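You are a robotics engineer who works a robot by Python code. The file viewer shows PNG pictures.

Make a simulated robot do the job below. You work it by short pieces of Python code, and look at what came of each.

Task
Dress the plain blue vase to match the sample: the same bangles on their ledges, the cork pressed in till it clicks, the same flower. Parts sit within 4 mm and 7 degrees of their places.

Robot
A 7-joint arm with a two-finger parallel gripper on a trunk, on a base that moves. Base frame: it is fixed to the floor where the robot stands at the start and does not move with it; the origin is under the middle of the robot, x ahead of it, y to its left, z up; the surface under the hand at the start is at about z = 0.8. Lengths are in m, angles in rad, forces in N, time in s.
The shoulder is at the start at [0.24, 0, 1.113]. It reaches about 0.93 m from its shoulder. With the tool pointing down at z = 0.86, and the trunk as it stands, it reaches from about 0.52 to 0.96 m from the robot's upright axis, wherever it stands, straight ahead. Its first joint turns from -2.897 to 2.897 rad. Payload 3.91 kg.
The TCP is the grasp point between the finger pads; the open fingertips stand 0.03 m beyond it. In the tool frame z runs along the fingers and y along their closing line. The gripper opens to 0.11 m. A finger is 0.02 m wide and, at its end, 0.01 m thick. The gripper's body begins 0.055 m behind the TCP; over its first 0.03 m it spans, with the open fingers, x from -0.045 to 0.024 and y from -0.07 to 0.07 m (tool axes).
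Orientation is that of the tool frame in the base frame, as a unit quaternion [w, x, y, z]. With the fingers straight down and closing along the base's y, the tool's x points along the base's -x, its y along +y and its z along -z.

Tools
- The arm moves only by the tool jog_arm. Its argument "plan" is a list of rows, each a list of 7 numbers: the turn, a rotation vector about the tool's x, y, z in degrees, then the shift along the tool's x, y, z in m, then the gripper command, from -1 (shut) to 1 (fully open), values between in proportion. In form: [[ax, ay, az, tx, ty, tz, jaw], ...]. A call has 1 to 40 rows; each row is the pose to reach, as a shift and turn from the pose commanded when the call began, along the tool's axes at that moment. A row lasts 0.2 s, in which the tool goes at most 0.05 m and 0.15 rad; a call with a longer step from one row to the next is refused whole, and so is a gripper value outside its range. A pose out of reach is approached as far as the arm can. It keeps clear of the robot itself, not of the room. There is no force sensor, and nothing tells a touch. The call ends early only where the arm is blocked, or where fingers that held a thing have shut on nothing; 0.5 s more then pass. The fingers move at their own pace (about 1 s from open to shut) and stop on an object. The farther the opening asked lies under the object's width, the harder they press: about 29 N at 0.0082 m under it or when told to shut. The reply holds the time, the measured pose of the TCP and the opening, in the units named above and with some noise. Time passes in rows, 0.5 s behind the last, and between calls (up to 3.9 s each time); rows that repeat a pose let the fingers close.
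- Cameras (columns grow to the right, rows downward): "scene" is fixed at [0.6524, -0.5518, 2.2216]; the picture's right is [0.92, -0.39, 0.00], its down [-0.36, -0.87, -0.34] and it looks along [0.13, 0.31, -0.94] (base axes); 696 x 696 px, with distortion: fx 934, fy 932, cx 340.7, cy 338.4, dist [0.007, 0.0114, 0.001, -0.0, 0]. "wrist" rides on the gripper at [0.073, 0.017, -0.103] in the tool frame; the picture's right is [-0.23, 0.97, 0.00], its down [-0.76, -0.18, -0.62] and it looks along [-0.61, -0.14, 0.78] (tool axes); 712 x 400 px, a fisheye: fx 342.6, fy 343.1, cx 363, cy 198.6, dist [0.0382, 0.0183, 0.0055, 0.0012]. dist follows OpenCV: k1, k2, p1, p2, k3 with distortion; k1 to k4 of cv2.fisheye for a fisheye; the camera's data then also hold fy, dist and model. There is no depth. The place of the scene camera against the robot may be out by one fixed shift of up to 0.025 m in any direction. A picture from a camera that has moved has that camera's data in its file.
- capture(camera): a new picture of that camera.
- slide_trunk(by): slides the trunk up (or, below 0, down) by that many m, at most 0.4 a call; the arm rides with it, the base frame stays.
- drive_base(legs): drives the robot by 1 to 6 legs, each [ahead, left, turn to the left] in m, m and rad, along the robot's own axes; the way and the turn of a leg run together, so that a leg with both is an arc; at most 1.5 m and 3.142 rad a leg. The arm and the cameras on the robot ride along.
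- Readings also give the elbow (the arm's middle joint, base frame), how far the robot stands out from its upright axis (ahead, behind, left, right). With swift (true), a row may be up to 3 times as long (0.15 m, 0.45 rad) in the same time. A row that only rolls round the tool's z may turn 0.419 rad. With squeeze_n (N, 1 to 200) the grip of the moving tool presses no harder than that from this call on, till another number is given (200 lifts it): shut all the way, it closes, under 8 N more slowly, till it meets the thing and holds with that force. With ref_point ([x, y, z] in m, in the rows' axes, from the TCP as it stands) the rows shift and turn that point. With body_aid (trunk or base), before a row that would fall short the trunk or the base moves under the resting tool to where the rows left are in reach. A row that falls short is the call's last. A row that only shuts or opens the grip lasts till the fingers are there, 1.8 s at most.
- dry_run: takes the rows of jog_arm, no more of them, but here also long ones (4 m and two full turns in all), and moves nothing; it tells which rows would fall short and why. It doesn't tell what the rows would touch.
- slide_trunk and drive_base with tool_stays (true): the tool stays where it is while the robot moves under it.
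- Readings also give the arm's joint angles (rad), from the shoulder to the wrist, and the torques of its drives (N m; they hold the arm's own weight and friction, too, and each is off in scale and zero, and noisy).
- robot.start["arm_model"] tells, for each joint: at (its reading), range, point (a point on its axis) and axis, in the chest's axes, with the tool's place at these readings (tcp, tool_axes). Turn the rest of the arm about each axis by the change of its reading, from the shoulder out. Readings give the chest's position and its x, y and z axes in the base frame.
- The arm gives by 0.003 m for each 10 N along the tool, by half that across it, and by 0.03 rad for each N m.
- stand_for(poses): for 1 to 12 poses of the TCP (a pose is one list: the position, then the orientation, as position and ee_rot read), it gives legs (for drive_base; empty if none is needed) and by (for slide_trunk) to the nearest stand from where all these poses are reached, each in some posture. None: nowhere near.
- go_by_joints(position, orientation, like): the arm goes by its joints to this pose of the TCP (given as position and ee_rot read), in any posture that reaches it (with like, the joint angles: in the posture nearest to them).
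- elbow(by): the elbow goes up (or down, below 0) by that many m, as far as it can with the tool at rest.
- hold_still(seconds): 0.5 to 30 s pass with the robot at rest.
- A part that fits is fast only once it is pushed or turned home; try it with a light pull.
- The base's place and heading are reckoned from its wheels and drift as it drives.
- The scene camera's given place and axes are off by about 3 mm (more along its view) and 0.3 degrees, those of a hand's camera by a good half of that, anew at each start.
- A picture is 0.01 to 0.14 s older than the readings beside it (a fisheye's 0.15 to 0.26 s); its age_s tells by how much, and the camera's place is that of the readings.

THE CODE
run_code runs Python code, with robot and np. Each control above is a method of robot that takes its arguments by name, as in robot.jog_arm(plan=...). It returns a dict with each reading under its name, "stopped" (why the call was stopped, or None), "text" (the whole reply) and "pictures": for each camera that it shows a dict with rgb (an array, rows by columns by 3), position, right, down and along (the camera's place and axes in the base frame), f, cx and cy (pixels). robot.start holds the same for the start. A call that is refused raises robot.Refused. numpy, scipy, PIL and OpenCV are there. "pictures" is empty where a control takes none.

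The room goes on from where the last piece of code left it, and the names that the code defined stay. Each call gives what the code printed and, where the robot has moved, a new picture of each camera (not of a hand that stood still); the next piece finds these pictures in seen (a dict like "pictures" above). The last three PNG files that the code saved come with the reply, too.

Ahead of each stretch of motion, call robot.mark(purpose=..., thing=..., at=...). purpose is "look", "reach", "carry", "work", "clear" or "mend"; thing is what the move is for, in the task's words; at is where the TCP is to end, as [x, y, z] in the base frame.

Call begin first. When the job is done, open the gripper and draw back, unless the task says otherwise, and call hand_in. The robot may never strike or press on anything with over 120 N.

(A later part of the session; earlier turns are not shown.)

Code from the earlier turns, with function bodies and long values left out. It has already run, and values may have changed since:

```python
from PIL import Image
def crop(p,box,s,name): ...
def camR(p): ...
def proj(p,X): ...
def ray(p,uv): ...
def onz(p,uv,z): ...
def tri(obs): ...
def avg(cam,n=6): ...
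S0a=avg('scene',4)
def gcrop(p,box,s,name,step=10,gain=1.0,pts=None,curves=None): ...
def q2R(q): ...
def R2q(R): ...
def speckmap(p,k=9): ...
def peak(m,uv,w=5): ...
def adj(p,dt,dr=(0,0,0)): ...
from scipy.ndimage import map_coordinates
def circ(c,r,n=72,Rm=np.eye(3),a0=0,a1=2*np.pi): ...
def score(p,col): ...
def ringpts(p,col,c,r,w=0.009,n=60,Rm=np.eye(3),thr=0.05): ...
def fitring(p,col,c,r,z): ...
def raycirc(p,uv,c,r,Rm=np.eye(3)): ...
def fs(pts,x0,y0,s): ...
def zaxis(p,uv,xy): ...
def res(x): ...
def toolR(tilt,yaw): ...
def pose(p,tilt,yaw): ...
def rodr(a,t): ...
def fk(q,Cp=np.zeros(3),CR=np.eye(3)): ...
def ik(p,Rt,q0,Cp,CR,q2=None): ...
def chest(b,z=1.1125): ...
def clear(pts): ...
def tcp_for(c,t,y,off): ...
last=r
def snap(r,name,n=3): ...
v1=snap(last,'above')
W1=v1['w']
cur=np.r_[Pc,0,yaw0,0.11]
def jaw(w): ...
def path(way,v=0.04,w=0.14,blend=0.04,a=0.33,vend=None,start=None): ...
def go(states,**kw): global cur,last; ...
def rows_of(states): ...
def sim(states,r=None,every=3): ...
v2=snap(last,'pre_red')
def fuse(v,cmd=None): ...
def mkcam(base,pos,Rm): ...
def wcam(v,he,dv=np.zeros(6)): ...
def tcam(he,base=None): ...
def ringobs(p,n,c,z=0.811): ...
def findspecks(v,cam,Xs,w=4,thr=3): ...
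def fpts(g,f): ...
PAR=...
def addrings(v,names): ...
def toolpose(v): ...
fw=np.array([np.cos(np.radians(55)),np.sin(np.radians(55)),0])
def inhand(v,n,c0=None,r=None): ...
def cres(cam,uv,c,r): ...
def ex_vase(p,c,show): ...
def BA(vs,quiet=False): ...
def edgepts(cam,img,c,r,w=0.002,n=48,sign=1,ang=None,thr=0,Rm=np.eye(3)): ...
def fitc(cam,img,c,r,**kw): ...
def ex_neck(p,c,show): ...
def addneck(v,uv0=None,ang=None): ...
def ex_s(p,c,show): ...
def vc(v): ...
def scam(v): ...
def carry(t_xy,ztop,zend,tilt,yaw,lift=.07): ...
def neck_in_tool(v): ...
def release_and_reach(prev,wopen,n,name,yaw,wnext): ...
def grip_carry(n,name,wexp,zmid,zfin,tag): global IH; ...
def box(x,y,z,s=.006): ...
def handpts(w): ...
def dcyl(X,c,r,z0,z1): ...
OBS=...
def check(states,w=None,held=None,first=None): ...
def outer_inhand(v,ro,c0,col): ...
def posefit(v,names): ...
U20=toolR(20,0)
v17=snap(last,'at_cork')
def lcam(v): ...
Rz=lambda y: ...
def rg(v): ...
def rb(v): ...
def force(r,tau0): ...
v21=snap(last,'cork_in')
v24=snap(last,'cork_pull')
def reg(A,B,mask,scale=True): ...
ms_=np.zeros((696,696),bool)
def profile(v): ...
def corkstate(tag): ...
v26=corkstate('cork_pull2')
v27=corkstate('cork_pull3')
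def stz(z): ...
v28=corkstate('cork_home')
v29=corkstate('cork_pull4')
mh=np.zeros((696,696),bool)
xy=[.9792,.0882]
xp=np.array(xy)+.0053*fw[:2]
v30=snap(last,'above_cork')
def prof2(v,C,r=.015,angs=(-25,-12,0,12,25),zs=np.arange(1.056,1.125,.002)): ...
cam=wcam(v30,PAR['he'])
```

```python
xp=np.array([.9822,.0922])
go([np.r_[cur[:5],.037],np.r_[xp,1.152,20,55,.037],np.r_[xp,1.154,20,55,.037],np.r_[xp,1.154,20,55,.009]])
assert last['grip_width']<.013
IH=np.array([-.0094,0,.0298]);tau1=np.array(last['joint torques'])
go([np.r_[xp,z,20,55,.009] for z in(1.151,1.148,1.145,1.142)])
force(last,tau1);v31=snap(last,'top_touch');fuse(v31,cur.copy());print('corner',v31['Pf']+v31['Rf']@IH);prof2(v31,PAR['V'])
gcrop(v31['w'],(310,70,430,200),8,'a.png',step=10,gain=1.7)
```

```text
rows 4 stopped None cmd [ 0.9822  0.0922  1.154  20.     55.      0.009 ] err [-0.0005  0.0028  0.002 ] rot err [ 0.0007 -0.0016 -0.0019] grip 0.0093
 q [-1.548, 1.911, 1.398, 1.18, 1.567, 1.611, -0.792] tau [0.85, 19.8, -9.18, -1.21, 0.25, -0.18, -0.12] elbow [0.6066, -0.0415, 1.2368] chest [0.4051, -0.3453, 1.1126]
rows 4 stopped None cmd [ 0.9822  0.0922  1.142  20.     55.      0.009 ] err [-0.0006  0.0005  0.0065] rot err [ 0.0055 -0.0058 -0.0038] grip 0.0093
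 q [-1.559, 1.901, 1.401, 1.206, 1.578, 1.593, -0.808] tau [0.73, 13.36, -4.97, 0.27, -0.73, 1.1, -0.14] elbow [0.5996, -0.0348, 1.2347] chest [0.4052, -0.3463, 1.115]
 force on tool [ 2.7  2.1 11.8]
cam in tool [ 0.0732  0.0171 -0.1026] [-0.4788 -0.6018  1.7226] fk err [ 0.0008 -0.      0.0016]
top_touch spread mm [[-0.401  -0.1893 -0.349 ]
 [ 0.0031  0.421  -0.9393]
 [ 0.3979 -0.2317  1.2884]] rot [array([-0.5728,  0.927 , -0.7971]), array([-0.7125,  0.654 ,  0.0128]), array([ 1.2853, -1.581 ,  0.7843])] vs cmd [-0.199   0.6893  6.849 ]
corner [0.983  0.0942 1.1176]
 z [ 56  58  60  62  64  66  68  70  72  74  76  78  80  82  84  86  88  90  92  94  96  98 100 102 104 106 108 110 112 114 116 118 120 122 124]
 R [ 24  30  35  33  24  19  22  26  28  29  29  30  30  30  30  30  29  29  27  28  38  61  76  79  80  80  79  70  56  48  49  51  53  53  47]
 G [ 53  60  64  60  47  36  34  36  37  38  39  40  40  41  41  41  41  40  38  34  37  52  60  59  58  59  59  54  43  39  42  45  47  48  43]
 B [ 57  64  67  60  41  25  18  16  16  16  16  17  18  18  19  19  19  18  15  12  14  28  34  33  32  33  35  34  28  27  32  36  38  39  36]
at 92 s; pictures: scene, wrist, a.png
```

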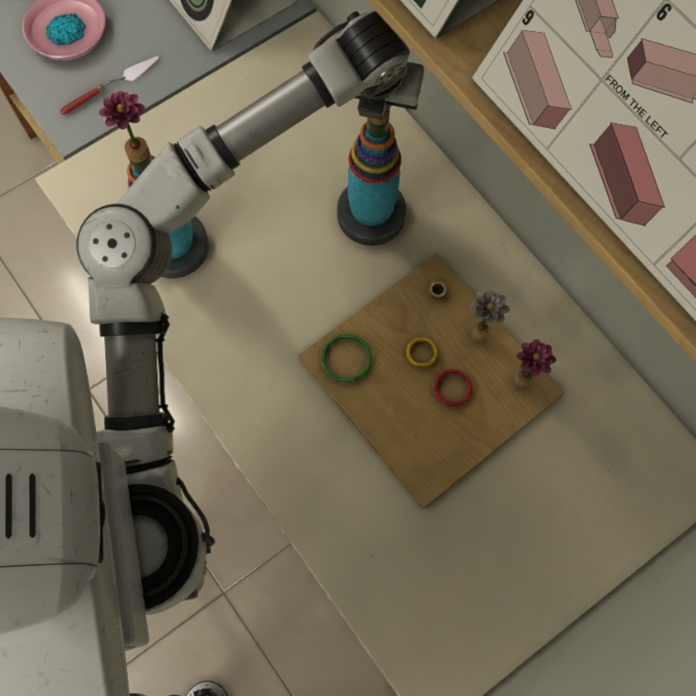

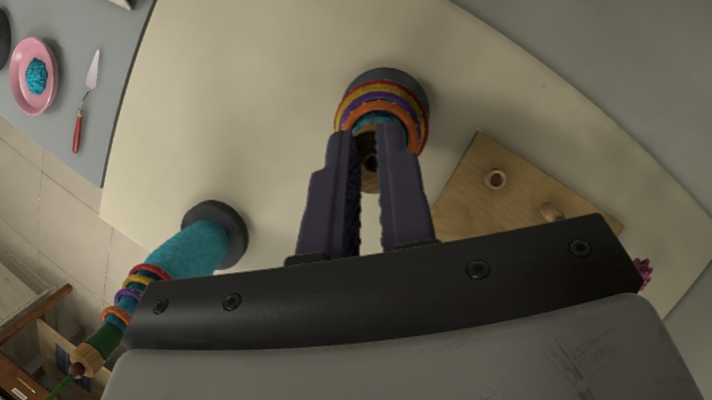

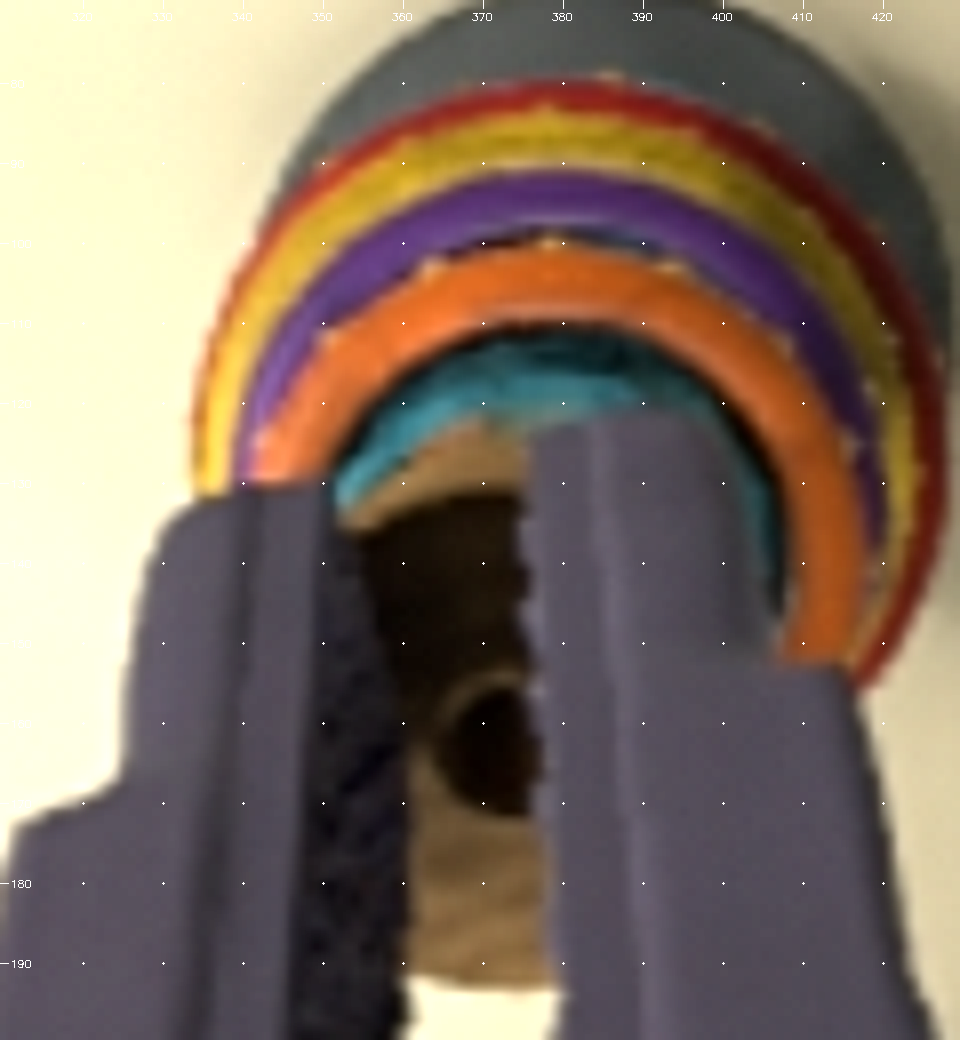

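```python
def stp(z):
    F=max(0,1.142-z)*1800;t=20-.04*F
    return np.r_[np.r_[xp+[.000015*F,.00003*F],z]+(toolR(20,55)-toolR(t,55))@IH,t,55,.009]
go([stp(z) for z in(1.139,1.1355,1.132,1.129,1.127)])
force(last,tau1);v32=snap(last,'top_press');fuse(v32,cur.copy());print('corner',v32['Pf']+v32['Rf']@IH);prof2(v32,PAR['V'])
print('vase',reg(v21['s']['f32'],v32['s']['f32'],ms_,False))
Image.fromarray(np.hstack([gcrop(v['s'],(350,95,405,160),12,None,step=10,gain=2) for v in(v31,v32)])).save('a.png')
```

```text
rows 5 stopped None cmd [ 0.9829  0.0935  1.127  18.92   55.      0.009 ] err [-0.0017 -0.0011  0.0213] rot err [ 0.0235 -0.0223 -0.0016] grip 0.0093
 q [-1.559, 1.897, 1.401, 1.206, 1.58, 1.59, -0.808] tau [0.81, -1.44, 5.78, 3.52, -2.78, 3.42, -0.15] elbow [0.6018, -0.0377, 1.2344] chest [0.4021, -0.3463, 1.1141]
 force on tool [ 6.   5.4 39.8]
cam in tool [ 0.0752  0.0157 -0.1025] [-0.4826 -0.6     1.7243] fk err [-0.0014  0.0008  0.0005]
top_press spread mm [[ 0.3693 -1.188  -0.1943]
 [ 0.6778  1.5553 -0.0728]
 [-1.0471 -0.3673  0.2671]] rot [array([1.5234, 0.8656, 0.6253]), array([-1.7586, -1.2139, -0.4347]), array([ 0.2352,  0.3483, -0.1906])] vs cmd [-2.1119  0.0958 21.4742]
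corner [0.982  0.0949 1.1173]
 z [ 56  58  60  62  64  66  68  70  72  74  76  78  80  82  84  86  88  90  92  94  96  98 100 102 104 106 108 110 112 114 116 118 120 122 124]
 R [ 26  31  34  30  21  19  23  27  29  30  30  30  31  31  31  30  30  28  27  29  43  65  77  79  79  79  73  58  48  48  50  52  52  47  40]
 G [ 55  61  64  56  42  34  34  36  37  38  39  40  40  41  41  41  41  39  37  34  40  55  60  59  59  59  57  45  39  42  45  47  48  43  38]
 B [ 59  65  66  55  35  21  17  15  16  16  17  18  19  19  19  19  19  17  14  12  17  30  35  33  33  35  36  29  27  32  36  38  40  36  31]
vase [-0.0395  0.0801  0.001 ]
at 94 s; pictures: scene, wrist, a.png
```

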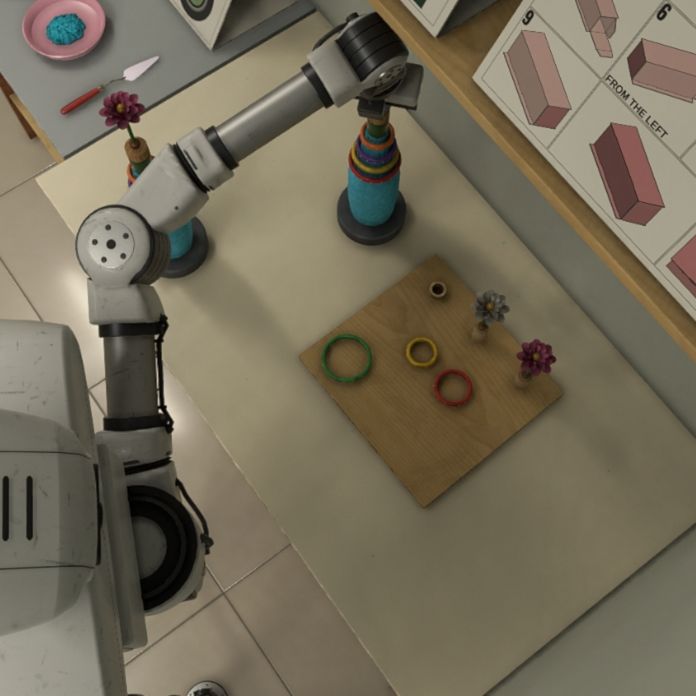

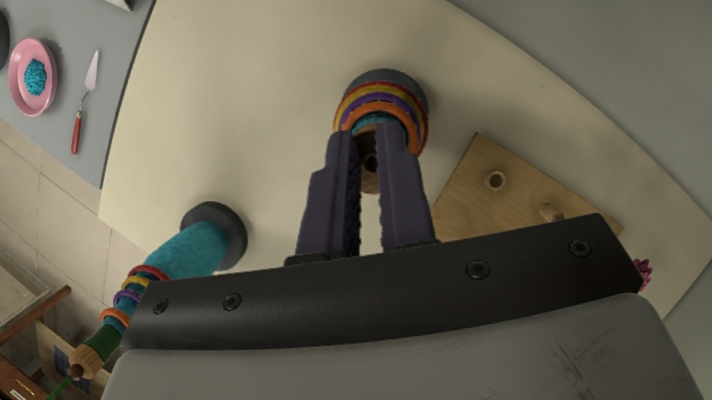

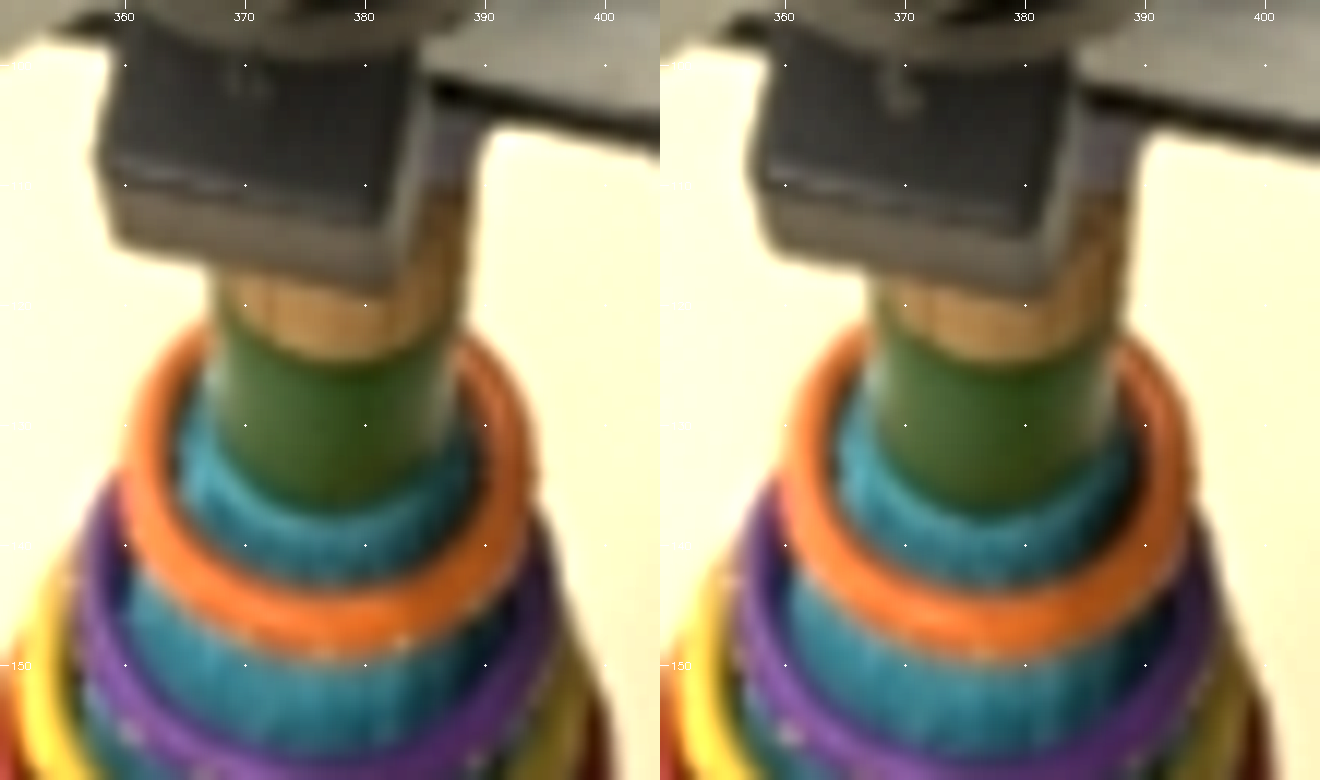

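```python
go([stp(z) for z in(1.130,1.135,1.141,1.147,1.152)]+[np.r_[xp,1.152,20,55,.04]])
go([np.r_[.9812,.0908,1.148,20,55,.04],np.r_[.9798,.0888,1.141,20,55,.04],np.r_[.9792,.088,1.1365,20,55,.04],np.r_[.9792,.088,1.135,20,55,.04]])
v33=snap(last,'regrip');fuse(v33,cur.copy());cam=wcam(v33,PAR['he']);profile(v33);tau0=np.array(last['joint torques'])
g_=v33['w']['f32'].mean(2)
uv,c,r_=fitc(cam,g_,[.9828,.0945,1.1155],.0038,w=.0015,sign=1,thr=.3);print(Rz(-55)@(c-v33['Pf']))
gcrop(v33['w'],(310,70,430,200),8,'a.png',step=10,gain=1.7,curves=[proj(cam,circ(c,.015))])
```

```text
rows 6 stopped None cmd [ 0.9822  0.0922  1.152  20.     55.      0.04  ] err [-0.0009  0.0009  0.001 ] rot err [ 0.0037 -0.0023 -0.0035] grip 0.0402
 q [-1.553, 1.909, 1.401, 1.19, 1.569, 1.604, -0.798] tau [0.92, 19.43, -9.15, -1.43, 0.26, -0.19, -0.11] elbow [0.6023, -0.0406, 1.2363] chest [0.4046, -0.3456, 1.1144]
rows 4 stopped None cmd [ 0.9792  0.088   1.135  20.     55.      0.04  ] err [-0.0017  0.0013 -0.0002] rot err [ 0.0037 -0.0023 -0.0035] grip 0.0402
 q [-1.58, 1.89, 1.408, 1.253, 1.578, 1.585, -0.833] tau [0.4, 19.25, -9.54, -1.33, 0.28, -0.21, -0.15] elbow [0.5927, -0.0357, 1.2323] chest [0.4047, -0.3456, 1.1144]
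cam in tool [ 0.0742  0.0189 -0.1027] [-0.4787 -0.6066  1.7227] fk err [ 0.0001 -0.0003  0.0024]
regrip spread mm [[-0.7182  0.0267 -0.7749]
 [ 1.3244  0.2342 -0.8206]
 [-0.6062 -0.2609  1.5955]] rot [array([ 0.0295, -1.8427, -0.6965]), array([-0.3625,  2.0387, -0.4597]), array([ 0.333 , -0.1961,  1.1562])] vs cmd [-0.9818  1.2733  0.5749]
regrip 
 R [32 32 31 30 30 32 36 43 47 49 50 50 51 51 51 51 52] 
 G [35 35 34 32 30 30 31 35 37 38 38 38 38 38 38 39 40]
circle [0.9829 0.094  0.0031] 43 44 0.00012
[ 0.0066 -0.0011 -0.0201]
at 97 s; pictures: scene, wrist, a.png
```

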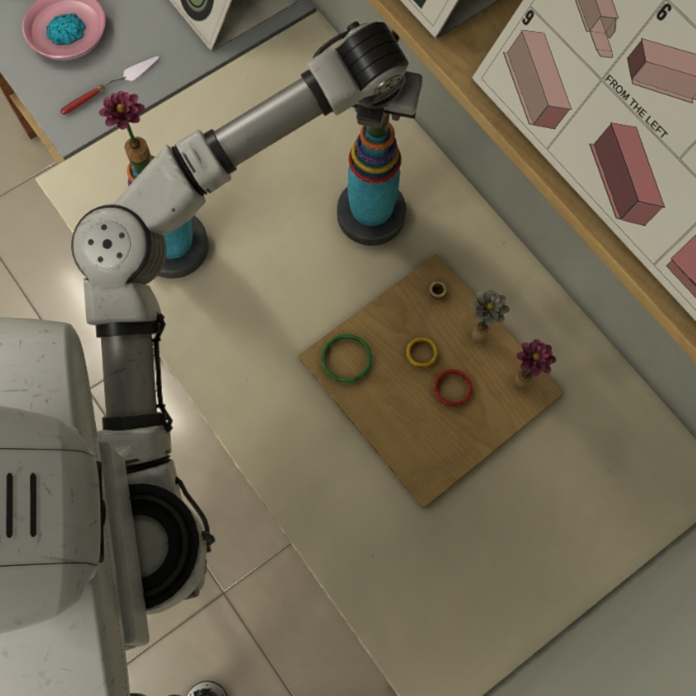

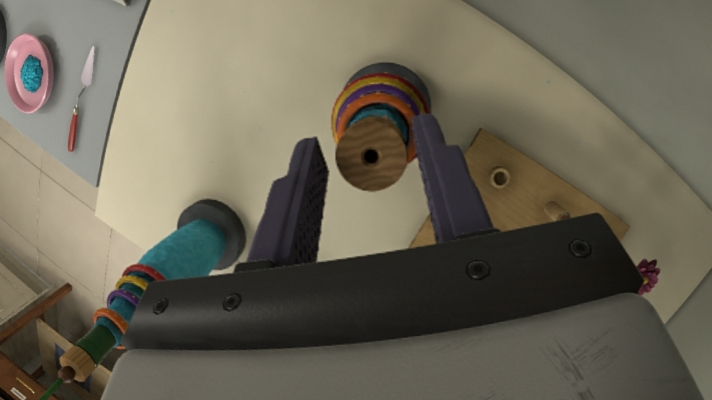

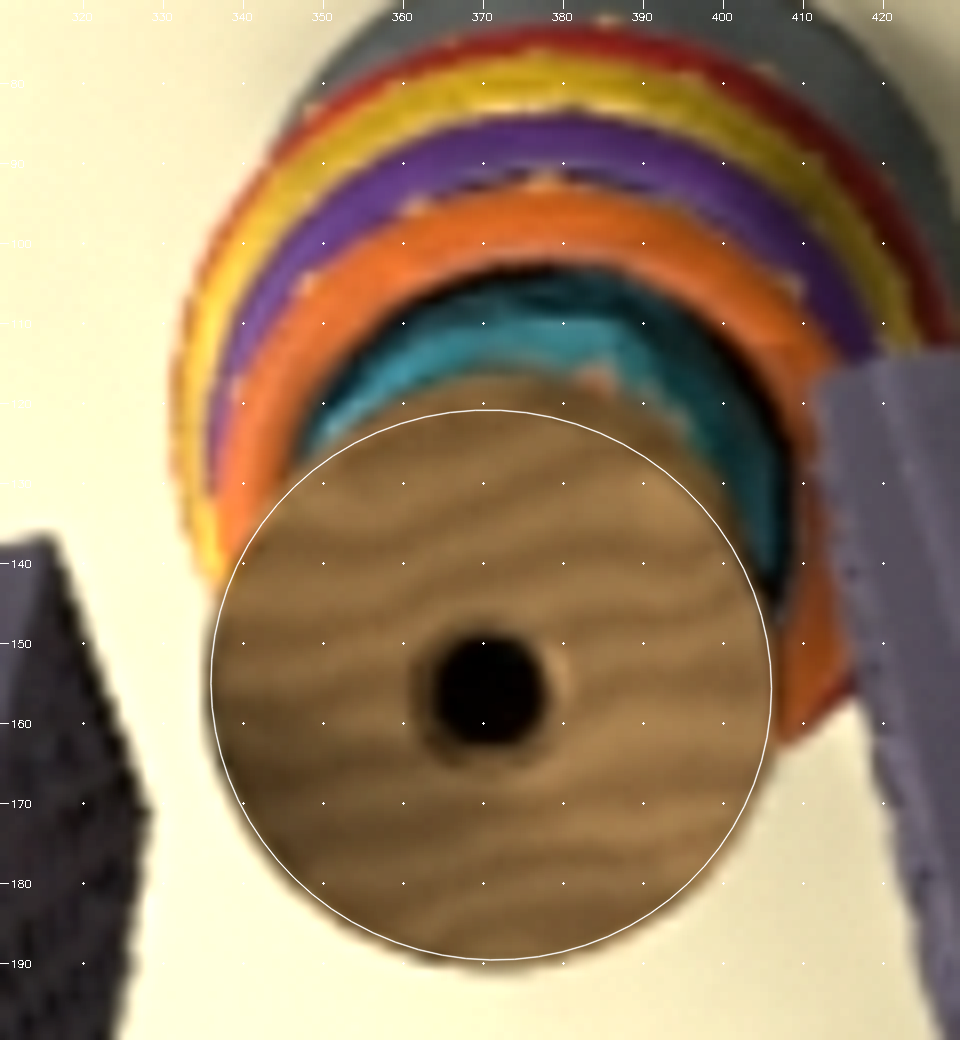

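```python
IH=U20.T@[.0066,0,-.025]
go([np.r_[.980,.0874,1.135,20,55,.034],np.r_[.980,.0874,1.135,20,55,0]],squeeze_n=8)
v34=corkstate('regrip2')
go([np.r_[.980,.0874,z,20,55,0] for z in(1.1363,1.1374)])
v35=corkstate('cork_pull5')
print('hand in scene',reg(v34['s']['f32'],v35['s']['f32'],mh,False)[:2])
Image.fromarray(np.hstack([gcrop(v['s'],(372,108,394,136),13,None,step=5,gain=2.4) for v in(v29,v33,v34,v35)])).save('a.png')
```

```text
rows 2 stopped None cmd [ 0.98    0.0874  1.135  20.     55.      0.    ] err [-0.0006  0.0013  0.0004] rot err [ 0.0037 -0.0023 -0.0035] grip 0.0296
 q [-1.578, 1.89, 1.408, 1.251, 1.578, 1.585, -0.833] tau [1.06, 19.98, -9.4, -1.61, 0.27, -0.15, -0.07] elbow [0.5931, -0.0322, 1.2325] chest [0.4046, -0.3456, 1.1144]
 force on tool [ 0.2  0.5 -0.9]
cam in tool [ 0.075   0.0165 -0.1036] [-0.4786 -0.6054  1.7221] fk err [-0.0012  0.      0.0019]
regrip2 spread mm [[ 0.2507 -0.6764 -1.0233]
 [ 0.6595  1.3131  0.1156]
 [-0.9102 -0.6367  0.9077]] rot [array([ 0.1279, -1.3263, -0.8812]), array([-0.134 ,  1.5612,  0.0359]), array([ 0.0061, -0.235 ,  0.8453])] vs cmd [-0.8507  1.9764  1.4233]
tcp [0.9791 0.0894 1.1364] cork top [0.983  0.0949 1.1114]
regrip2 
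 R [35 36 36 35 34 35 39 44 47 49 49 49 49 48 47 46 45] 
 G [39 38 38 36 35 34 36 38 40 40 40 39 39 38 37 37 36]
rings [-0.7294 -1.0532 -0.009 ] cork [ 0.7352 -0.9078 -0.0087] scene vase [-0.0234  0.0526  0.001 ]
rows 2 stopped None cmd [ 0.98    0.0874  1.1374 20.     55.      0.    ] err [-0.0004  0.0011 -0.0019] rot err [ 0.0033  0.002  -0.0011] grip 0.0295
 q [-1.576, 1.89, 1.41, 1.251, 1.578, 1.587, -0.836] tau [2.34, 21.86, -11.07, -1.7, 0.06, -0.41, -0.06] elbow [0.5931, -0.0322, 1.2325] chest [0.4048, -0.3453, 1.1143]
 force on tool [-0.4  2.3 -4.5]
cam in tool [ 0.0749  0.0163 -0.1038] [-0.4785 -0.6023  1.7234] fk err [-0.0009 -0.0001  0.0006]
cork_pull5 spread mm [[ 0.2218 -0.6226 -0.6265]
 [ 0.5012  1.3468  0.6185]
 [-0.7229 -0.7243  0.008 ]] rot [array([ 0.1996, -0.0574, -0.4696]), array([ 0.243 ,  0.1463, -0.4602]), array([-0.4426, -0.0889,  0.9298])] vs cmd [-0.6218  1.7226 -1.2735]
tcp [0.9794 0.0891 1.1361] cork top [0.9831 0.0946 1.1111]
cork_pull5 
 R [36 36 36 36 37 39 42 46 50 51 51 51 51 50 49 49 50] 
 G [39 39 38 37 37 37 38 40 42 42 41 41 40 40 40 40 41]
rings [-0.683  -1.0712 -0.0096] cork [ 0.7614 -0.9205 -0.0076] scene vase [-0.0139  0.0555  0.001 ]
hand in scene [0.1727 0.0298]
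at 99 s; pictures: scene, wrist, a.png
```

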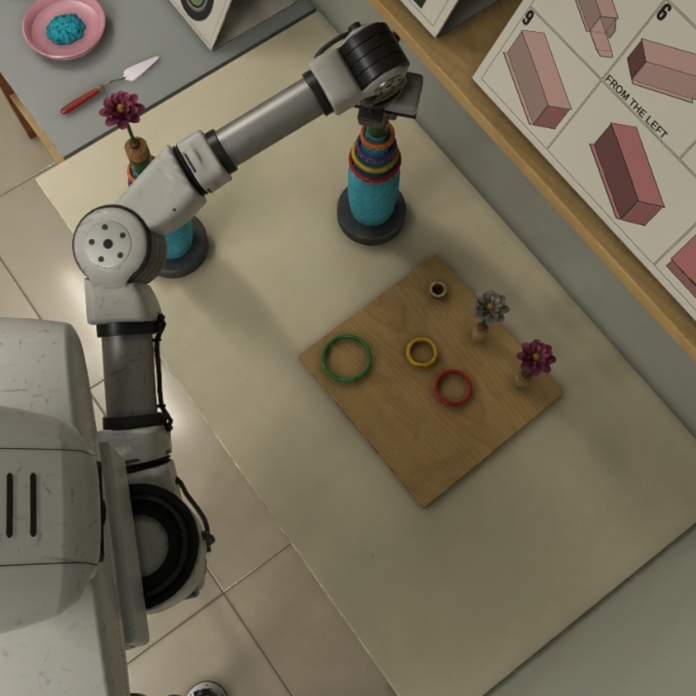

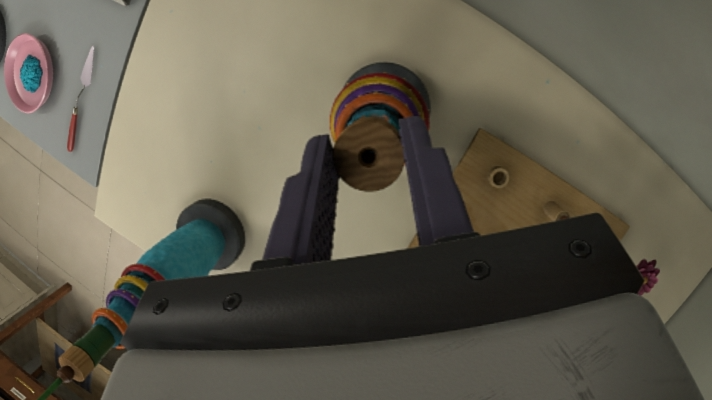

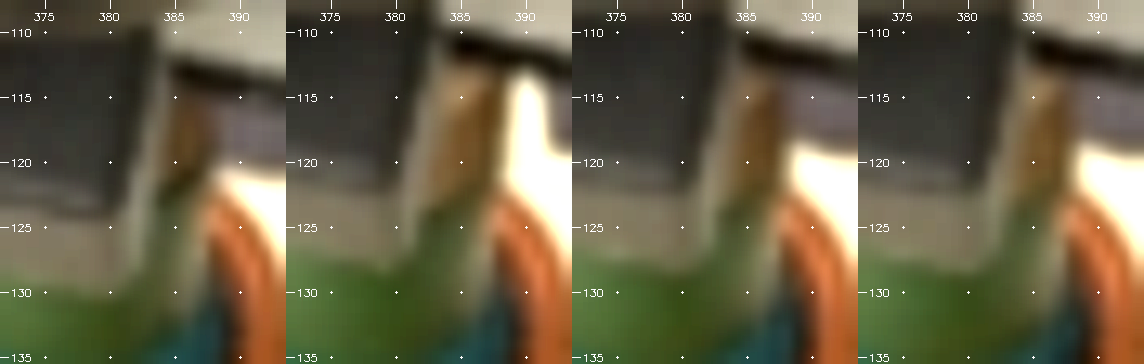

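```python
def ortho(cam,c,half=.045,n=450,gain=1.8):
    g=np.linspace(-half,half,n);X,Y=np.meshgrid(g,-g);uv=proj(cam,np.c_[c[0]+X.ravel(),c[1]+Y.ravel(),c[2]+0*X.ravel()])
    return np.clip(np.stack([map_coordinates(cam['f32'][...,k],[uv[:,1],uv[:,0]],order=3).reshape(n,n) for k in range(3)],2)*gain,0,255).astype(np.uint8)
s0=adj(S0a,PAR['sc'][:3],PAR['sc'][3:])
print(zaxis(s0,np.array([120,107.7]),PAR['S']))
Image.fromarray(np.hstack([ortho(s0,[*PAR['S'],1.203]),ortho(s0,PAR['fl']),ortho(vc(v1),PAR['fl'])])).save('a.png')
print('bead',tri([(s0,(525,374)),(vc(v1),(351.7,201.2)),(vc(v2),(661.7,4))]))
a=gcrop(W1,(322,170,382,260),10,None,step=10,gain=1.8);b=gcrop(v2['w'],(600,0,690,90),10,None,step=10,gain=1.8)
Image.fromarray(np.hstack([a,b])).save('b.png')
Cp=np.array(last['chest position']);CR=np.array(last['chest axes']).T
for tilt in(52,58):
    for yaw in(10,20,30,45):
        o=[]
        for c,q0 in(([1.079,-.272,.878],[-1.3,1.55,1.9,2.05,2.6,1.3,-1.7]),([.983,.095,1.145],[-1.8,1.75,1.3,1.8,1.9,1.,-.6])):
            q,e=ik(tcp_for(c,tilt,yaw,[0,0,.018]),toolR(tilt,yaw),np.array(q0),Cp,CR);o+=[q.round(2),round(e,4),round(clear(fk(q,Cp,CR)[2]),3)]
        print(tilt,yaw,*o)
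```

```text
(np.float64(1.2051), array([ 0.3, -0.1]))
bead (array([ 1.08  , -0.272 ,  0.8566]), [array([-0.2,  0.2]), array([0. , 0.5]), array([-1., -0.])])
52 10 [-1.35  1.63  1.88  2.1   2.65  1.04 -1.54] 0.0 0.206 [-1.89  1.61  1.17  1.6   1.59  1.07 -0.08] 0.0 0.111
52 20 [-1.27  1.6   1.86  2.09  2.64  1.24 -1.65] 0.0 0.222 [-1.91  1.68  1.24  1.67  1.72  1.03 -0.37] 0.0 0.13
52 30 [-1.19  1.57  1.84  2.05  2.62  1.42 -1.76] 0.0 0.244 [-1.9   1.75  1.29  1.72  1.86  1.06 -0.65] 0.0 0.147
52 45 [-1.07  1.54  1.81  1.95  2.55  1.66 -1.91] 0.0 0.282 [-1.84  1.81  1.33  1.75  2.03  1.21 -1.  ] 0.0 0.163
58 10 [-1.36  1.59  1.91  2.13  2.83  1.06 -1.62] 0.0 0.203 [-1.93  1.56  1.18  1.66  1.63  0.96 -0.09] 0.0 0.11
58 20 [-1.28  1.57  1.9   2.11  2.81  1.27 -1.72] 0.0 0.221 [-1.96  1.65  1.25  1.74  1.81  0.92 -0.42] 0.0 0.131
58 30 [-1.19  1.55  1.89  2.07  2.76  1.46 -1.82] 0.0 0.246 [-1.94  1.7   1.29  1.79  1.99  0.99 -0.72] 0.0 0.148
58 45 [-1.05  1.53  1.85  1.96  2.67  1.71 -1.95] 0.0 0.288 [-1.86  1.75  1.32  1.82  2.18  1.19 -1.06] 0.0 0.162
at 99 s; pictures: a.png, b.png
```

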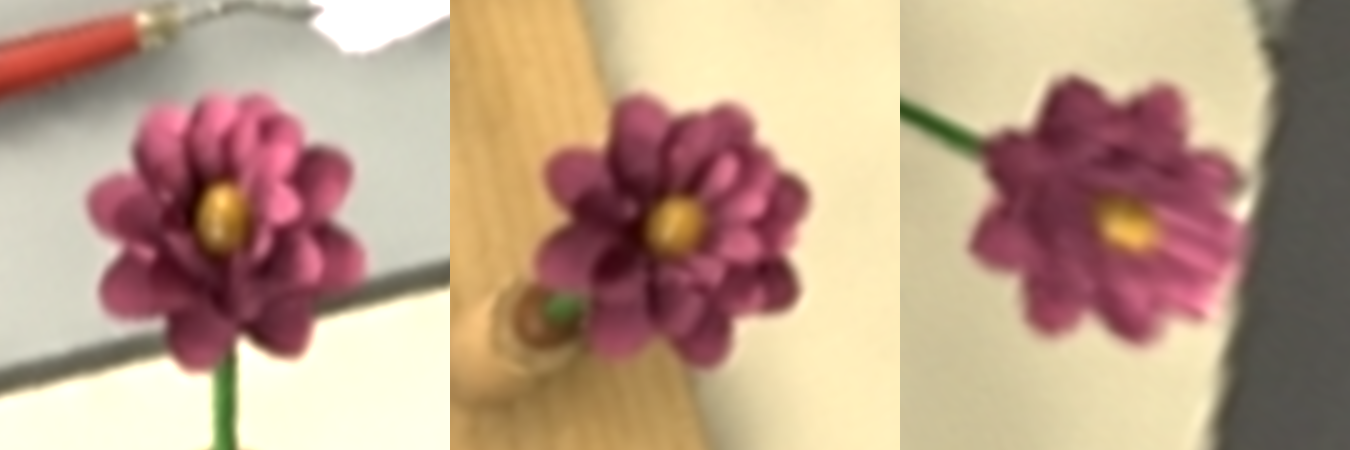

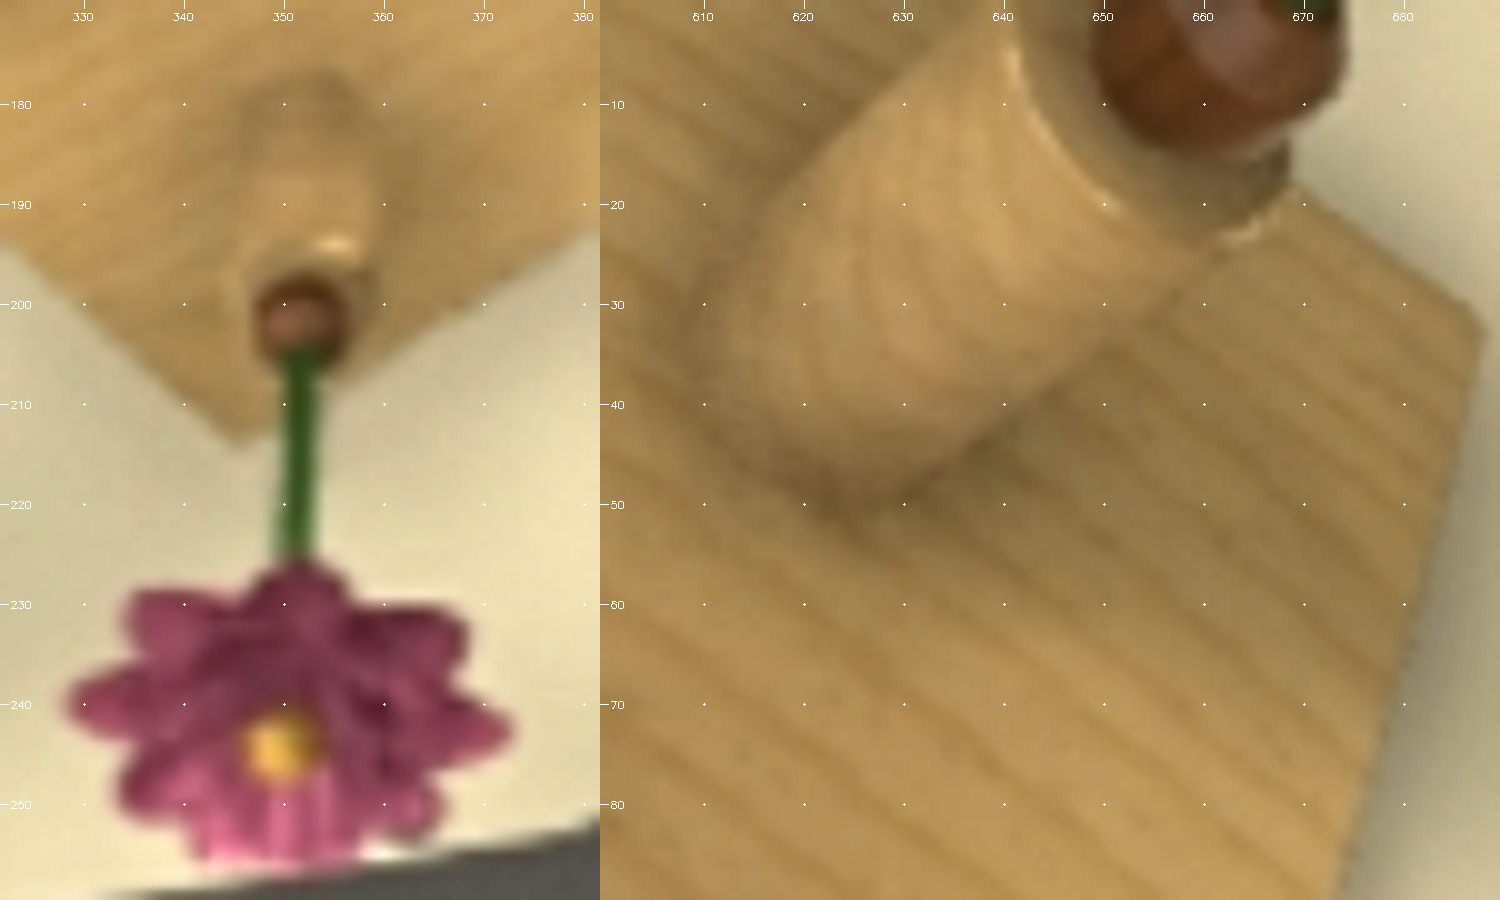

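```python
OBS.pop('cork');OBS['vase'][-1]=(PAR['V'],.016,1.06,1.117)
f15=Rz(15)[:,0];GP=np.array([0,0,.018])
gf_=tcp_for([1.0797,-.272,.880],55,15,GP)+[0,-.0005,-.0015]
pre=gf_-.05*f15+[0,0,.006]
st0=np.r_[.980,.0874,1.1355,20,55,0];st1=np.r_[st0[:5],.046]
up=st0[:3]+[0,0,.012]-.065*fw
pl=path([np.r_[up,24,52,.046],np.r_[gf_-.10*f15+[0,0,.045],55,15,.03],np.r_[pre,55,15,.03]],v=.04,a=.25,blend=[.035,.06],start=st1)
dr=robot.dry_run(plan=rows_of(pl))['text'];print(len(pl),dr);c=check(pl,first=st1);check(pl[3:],first=pl[2]);sim(pl)
assert dr.startswith('every') and c['gf'][0]>.02 and c['fl'][0]>.01
robot.mark(purpose='clear',thing='cork',at=[float(v) for v in up]);go([st0,st1],squeeze_n=200)
robot.mark(purpose='reach',thing='magenta flower',at=[float(v) for v in gf_]);go(pl)
v36=snap(last,'pre_fl');fuse(v36,cur.copy());prof2(v36,PAR['V'])
gcrop(v36['s'],(320,85,425,255),7,'a.png',step=20,gain=1.5)
```

```text
16 every row is in reach
clear {'gf': (0.0399, 10), 'fl': (0.0323, 14), 'vase': (0.0049, 0)}
clear {'gf': (0.0399, 7), 'fl': (0.0323, 11), 'vase': (0.0379, 0)}
0 [-1.6   1.89  1.4   1.31  1.58  1.58 -0.86] 0.0 0.168
3 [-1.76  1.89  1.33  1.73  1.62  1.51 -1.04] 0.0 0.185
6 [-1.77  1.82  1.39  2.1   1.85  1.38 -1.24] 0.0 0.202
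9 [-1.66  1.74  1.53  2.34  2.21  1.33 -1.46] 0.0 0.196
12 [-1.47  1.6   1.78  2.41  2.66  1.36 -1.61] 0.0 0.189
15 [-1.39  1.53  1.86  2.27  2.78  1.28 -1.61] 0.0 0.199
rows 2 stopped None cmd [ 0.98    0.0874  1.1355 20.     55.      0.046 ] err [-0.0016  0.0005  0.0006] rot err [ 0.0033  0.002  -0.0011] grip 0.0456
 q [-1.576, 1.892, 1.408, 1.251, 1.578, 1.588, -0.834] tau [0.83, 19.16, -9.45, -1.54, 0.27, -0.18, -0.13] elbow [0.5931, -0.0322, 1.2325] chest [0.4046, -0.3456, 1.1145]
rows 16 stopped None cmd [ 1.0172 -0.2893  0.8948 55.     15.      0.03  ] err [-0.0017  0.0016 -0.0004] rot err [-0.0045  0.0014 -0.0017] grip 0.0303
 q [-1.395, 1.555, 1.871, 2.278, 2.77, 1.264, -1.627] tau [0.8, 13.55, -9.67, 0.99, 0.89, 0.14, -0.09] elbow [0.66, -0.0391, 1.0966] chest [0.4046, -0.3456, 1.1141]
cam in tool [ 0.0747  0.0171 -0.104 ] [-0.4788 -0.6026  1.7229] fk err [-0.0007 -0.0009  0.001 ]
pre_fl spread mm [[ 0.1181  0.2229 -0.9602]
 [ 0.4708  0.4463  0.9595]
 [-0.5889 -0.6693  0.0007]] rot [array([ 0.0674, -0.5683, -0.4662]), array([-0.0926, -0.1733,  0.013 ]), array([0.0252, 0.7415, 0.4532])] vs cmd [-1.7795  1.3342  0.5358]
 z [ 56  58  60  62  64  66  68  70  72  74  76  78  80  82  84  86  88  90  92  94  96  98 100 102 104 106 108 110 112 114 116 118 120 122 124]
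 R [ 29  34  39  38  26  19  22  27  29  30  31  31  31  30  31  30  30  29  28  29  43  70  88  91  92  93  93  94  95 101 107 111 113 113 111]
 G [ 61  68  74  70  54  41  39  40  41  42  42  43  44  44  44  45  44  43  41  37  43  61  70  69  68  68  68  68  69  74  80  82  84  84  82]
 B [ 66  73  77  70  48  29  22  19  18  18  18  19  19  19  20  20  20  19  16  12  17  34  42  40  38  38  38  38  39  43  47  49  50  50  48]
at 103 s; pictures: scene, wrist, a.png
```

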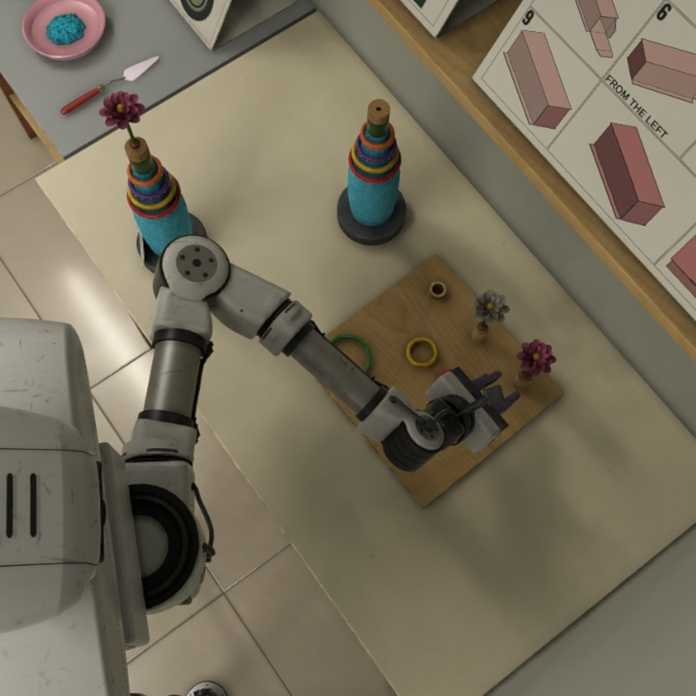

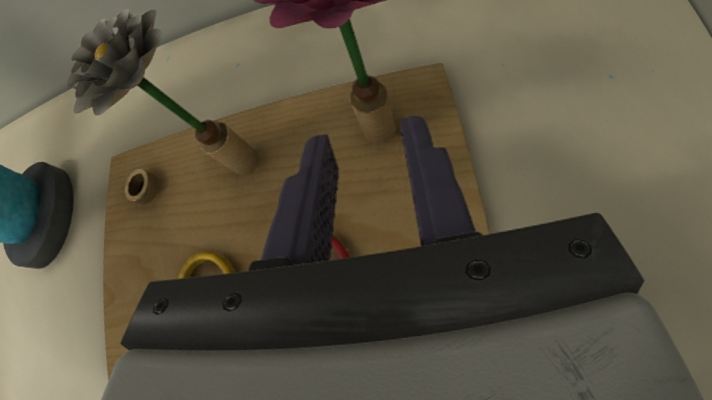

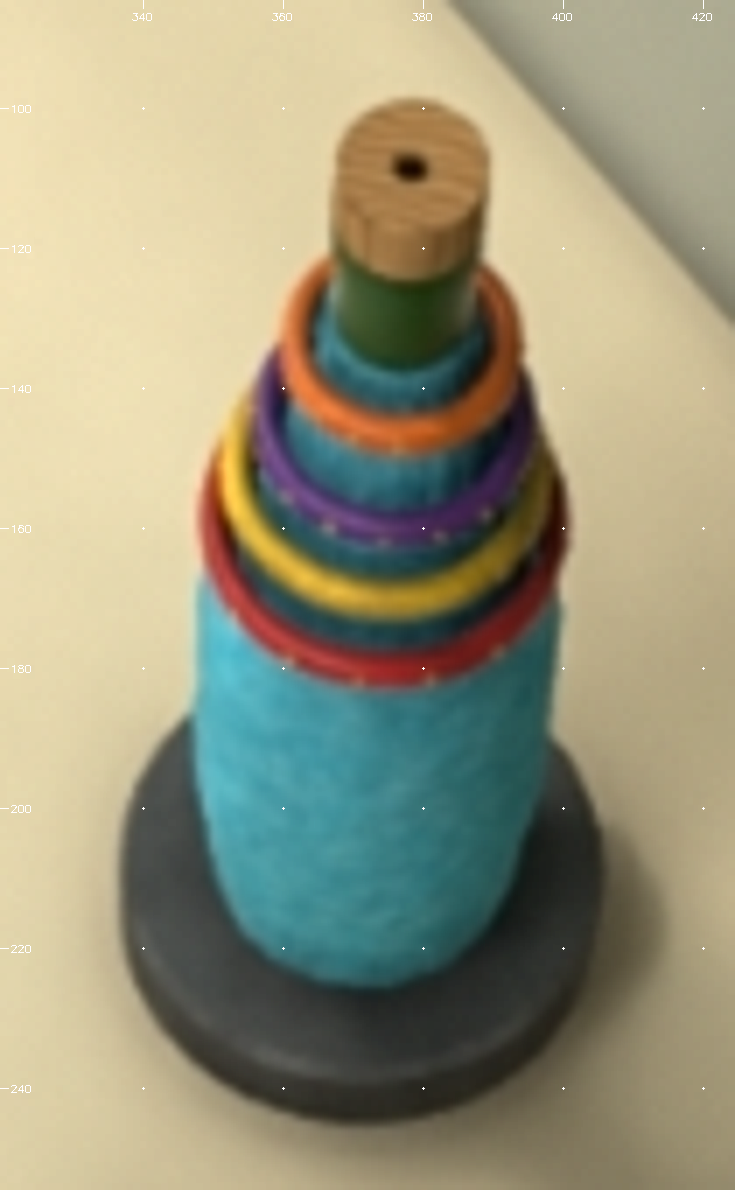

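```python
cam=wcam(v36,PAR['he'])
gcrop(v36['w'],(320,10,460,150),8,'a.png',step=10,gain=1.8,curves=[proj(cam,np.linspace([1.08,-.272,.8566],PAR['fl'],10))],pts=proj(cam,np.r_[PAR['b1'],PAR['zb']]))
gcrop(v36['w'],(80,30,260,210),6,'b.png',step=10,gain=1.8,pts=proj(cam,PAR['gf']))
gcrop(v33['w'],(470,120,680,300),6,'c.png',step=10,gain=1.6)
```

```text
at 103 s; pictures: a.png, b.png, c.png
```

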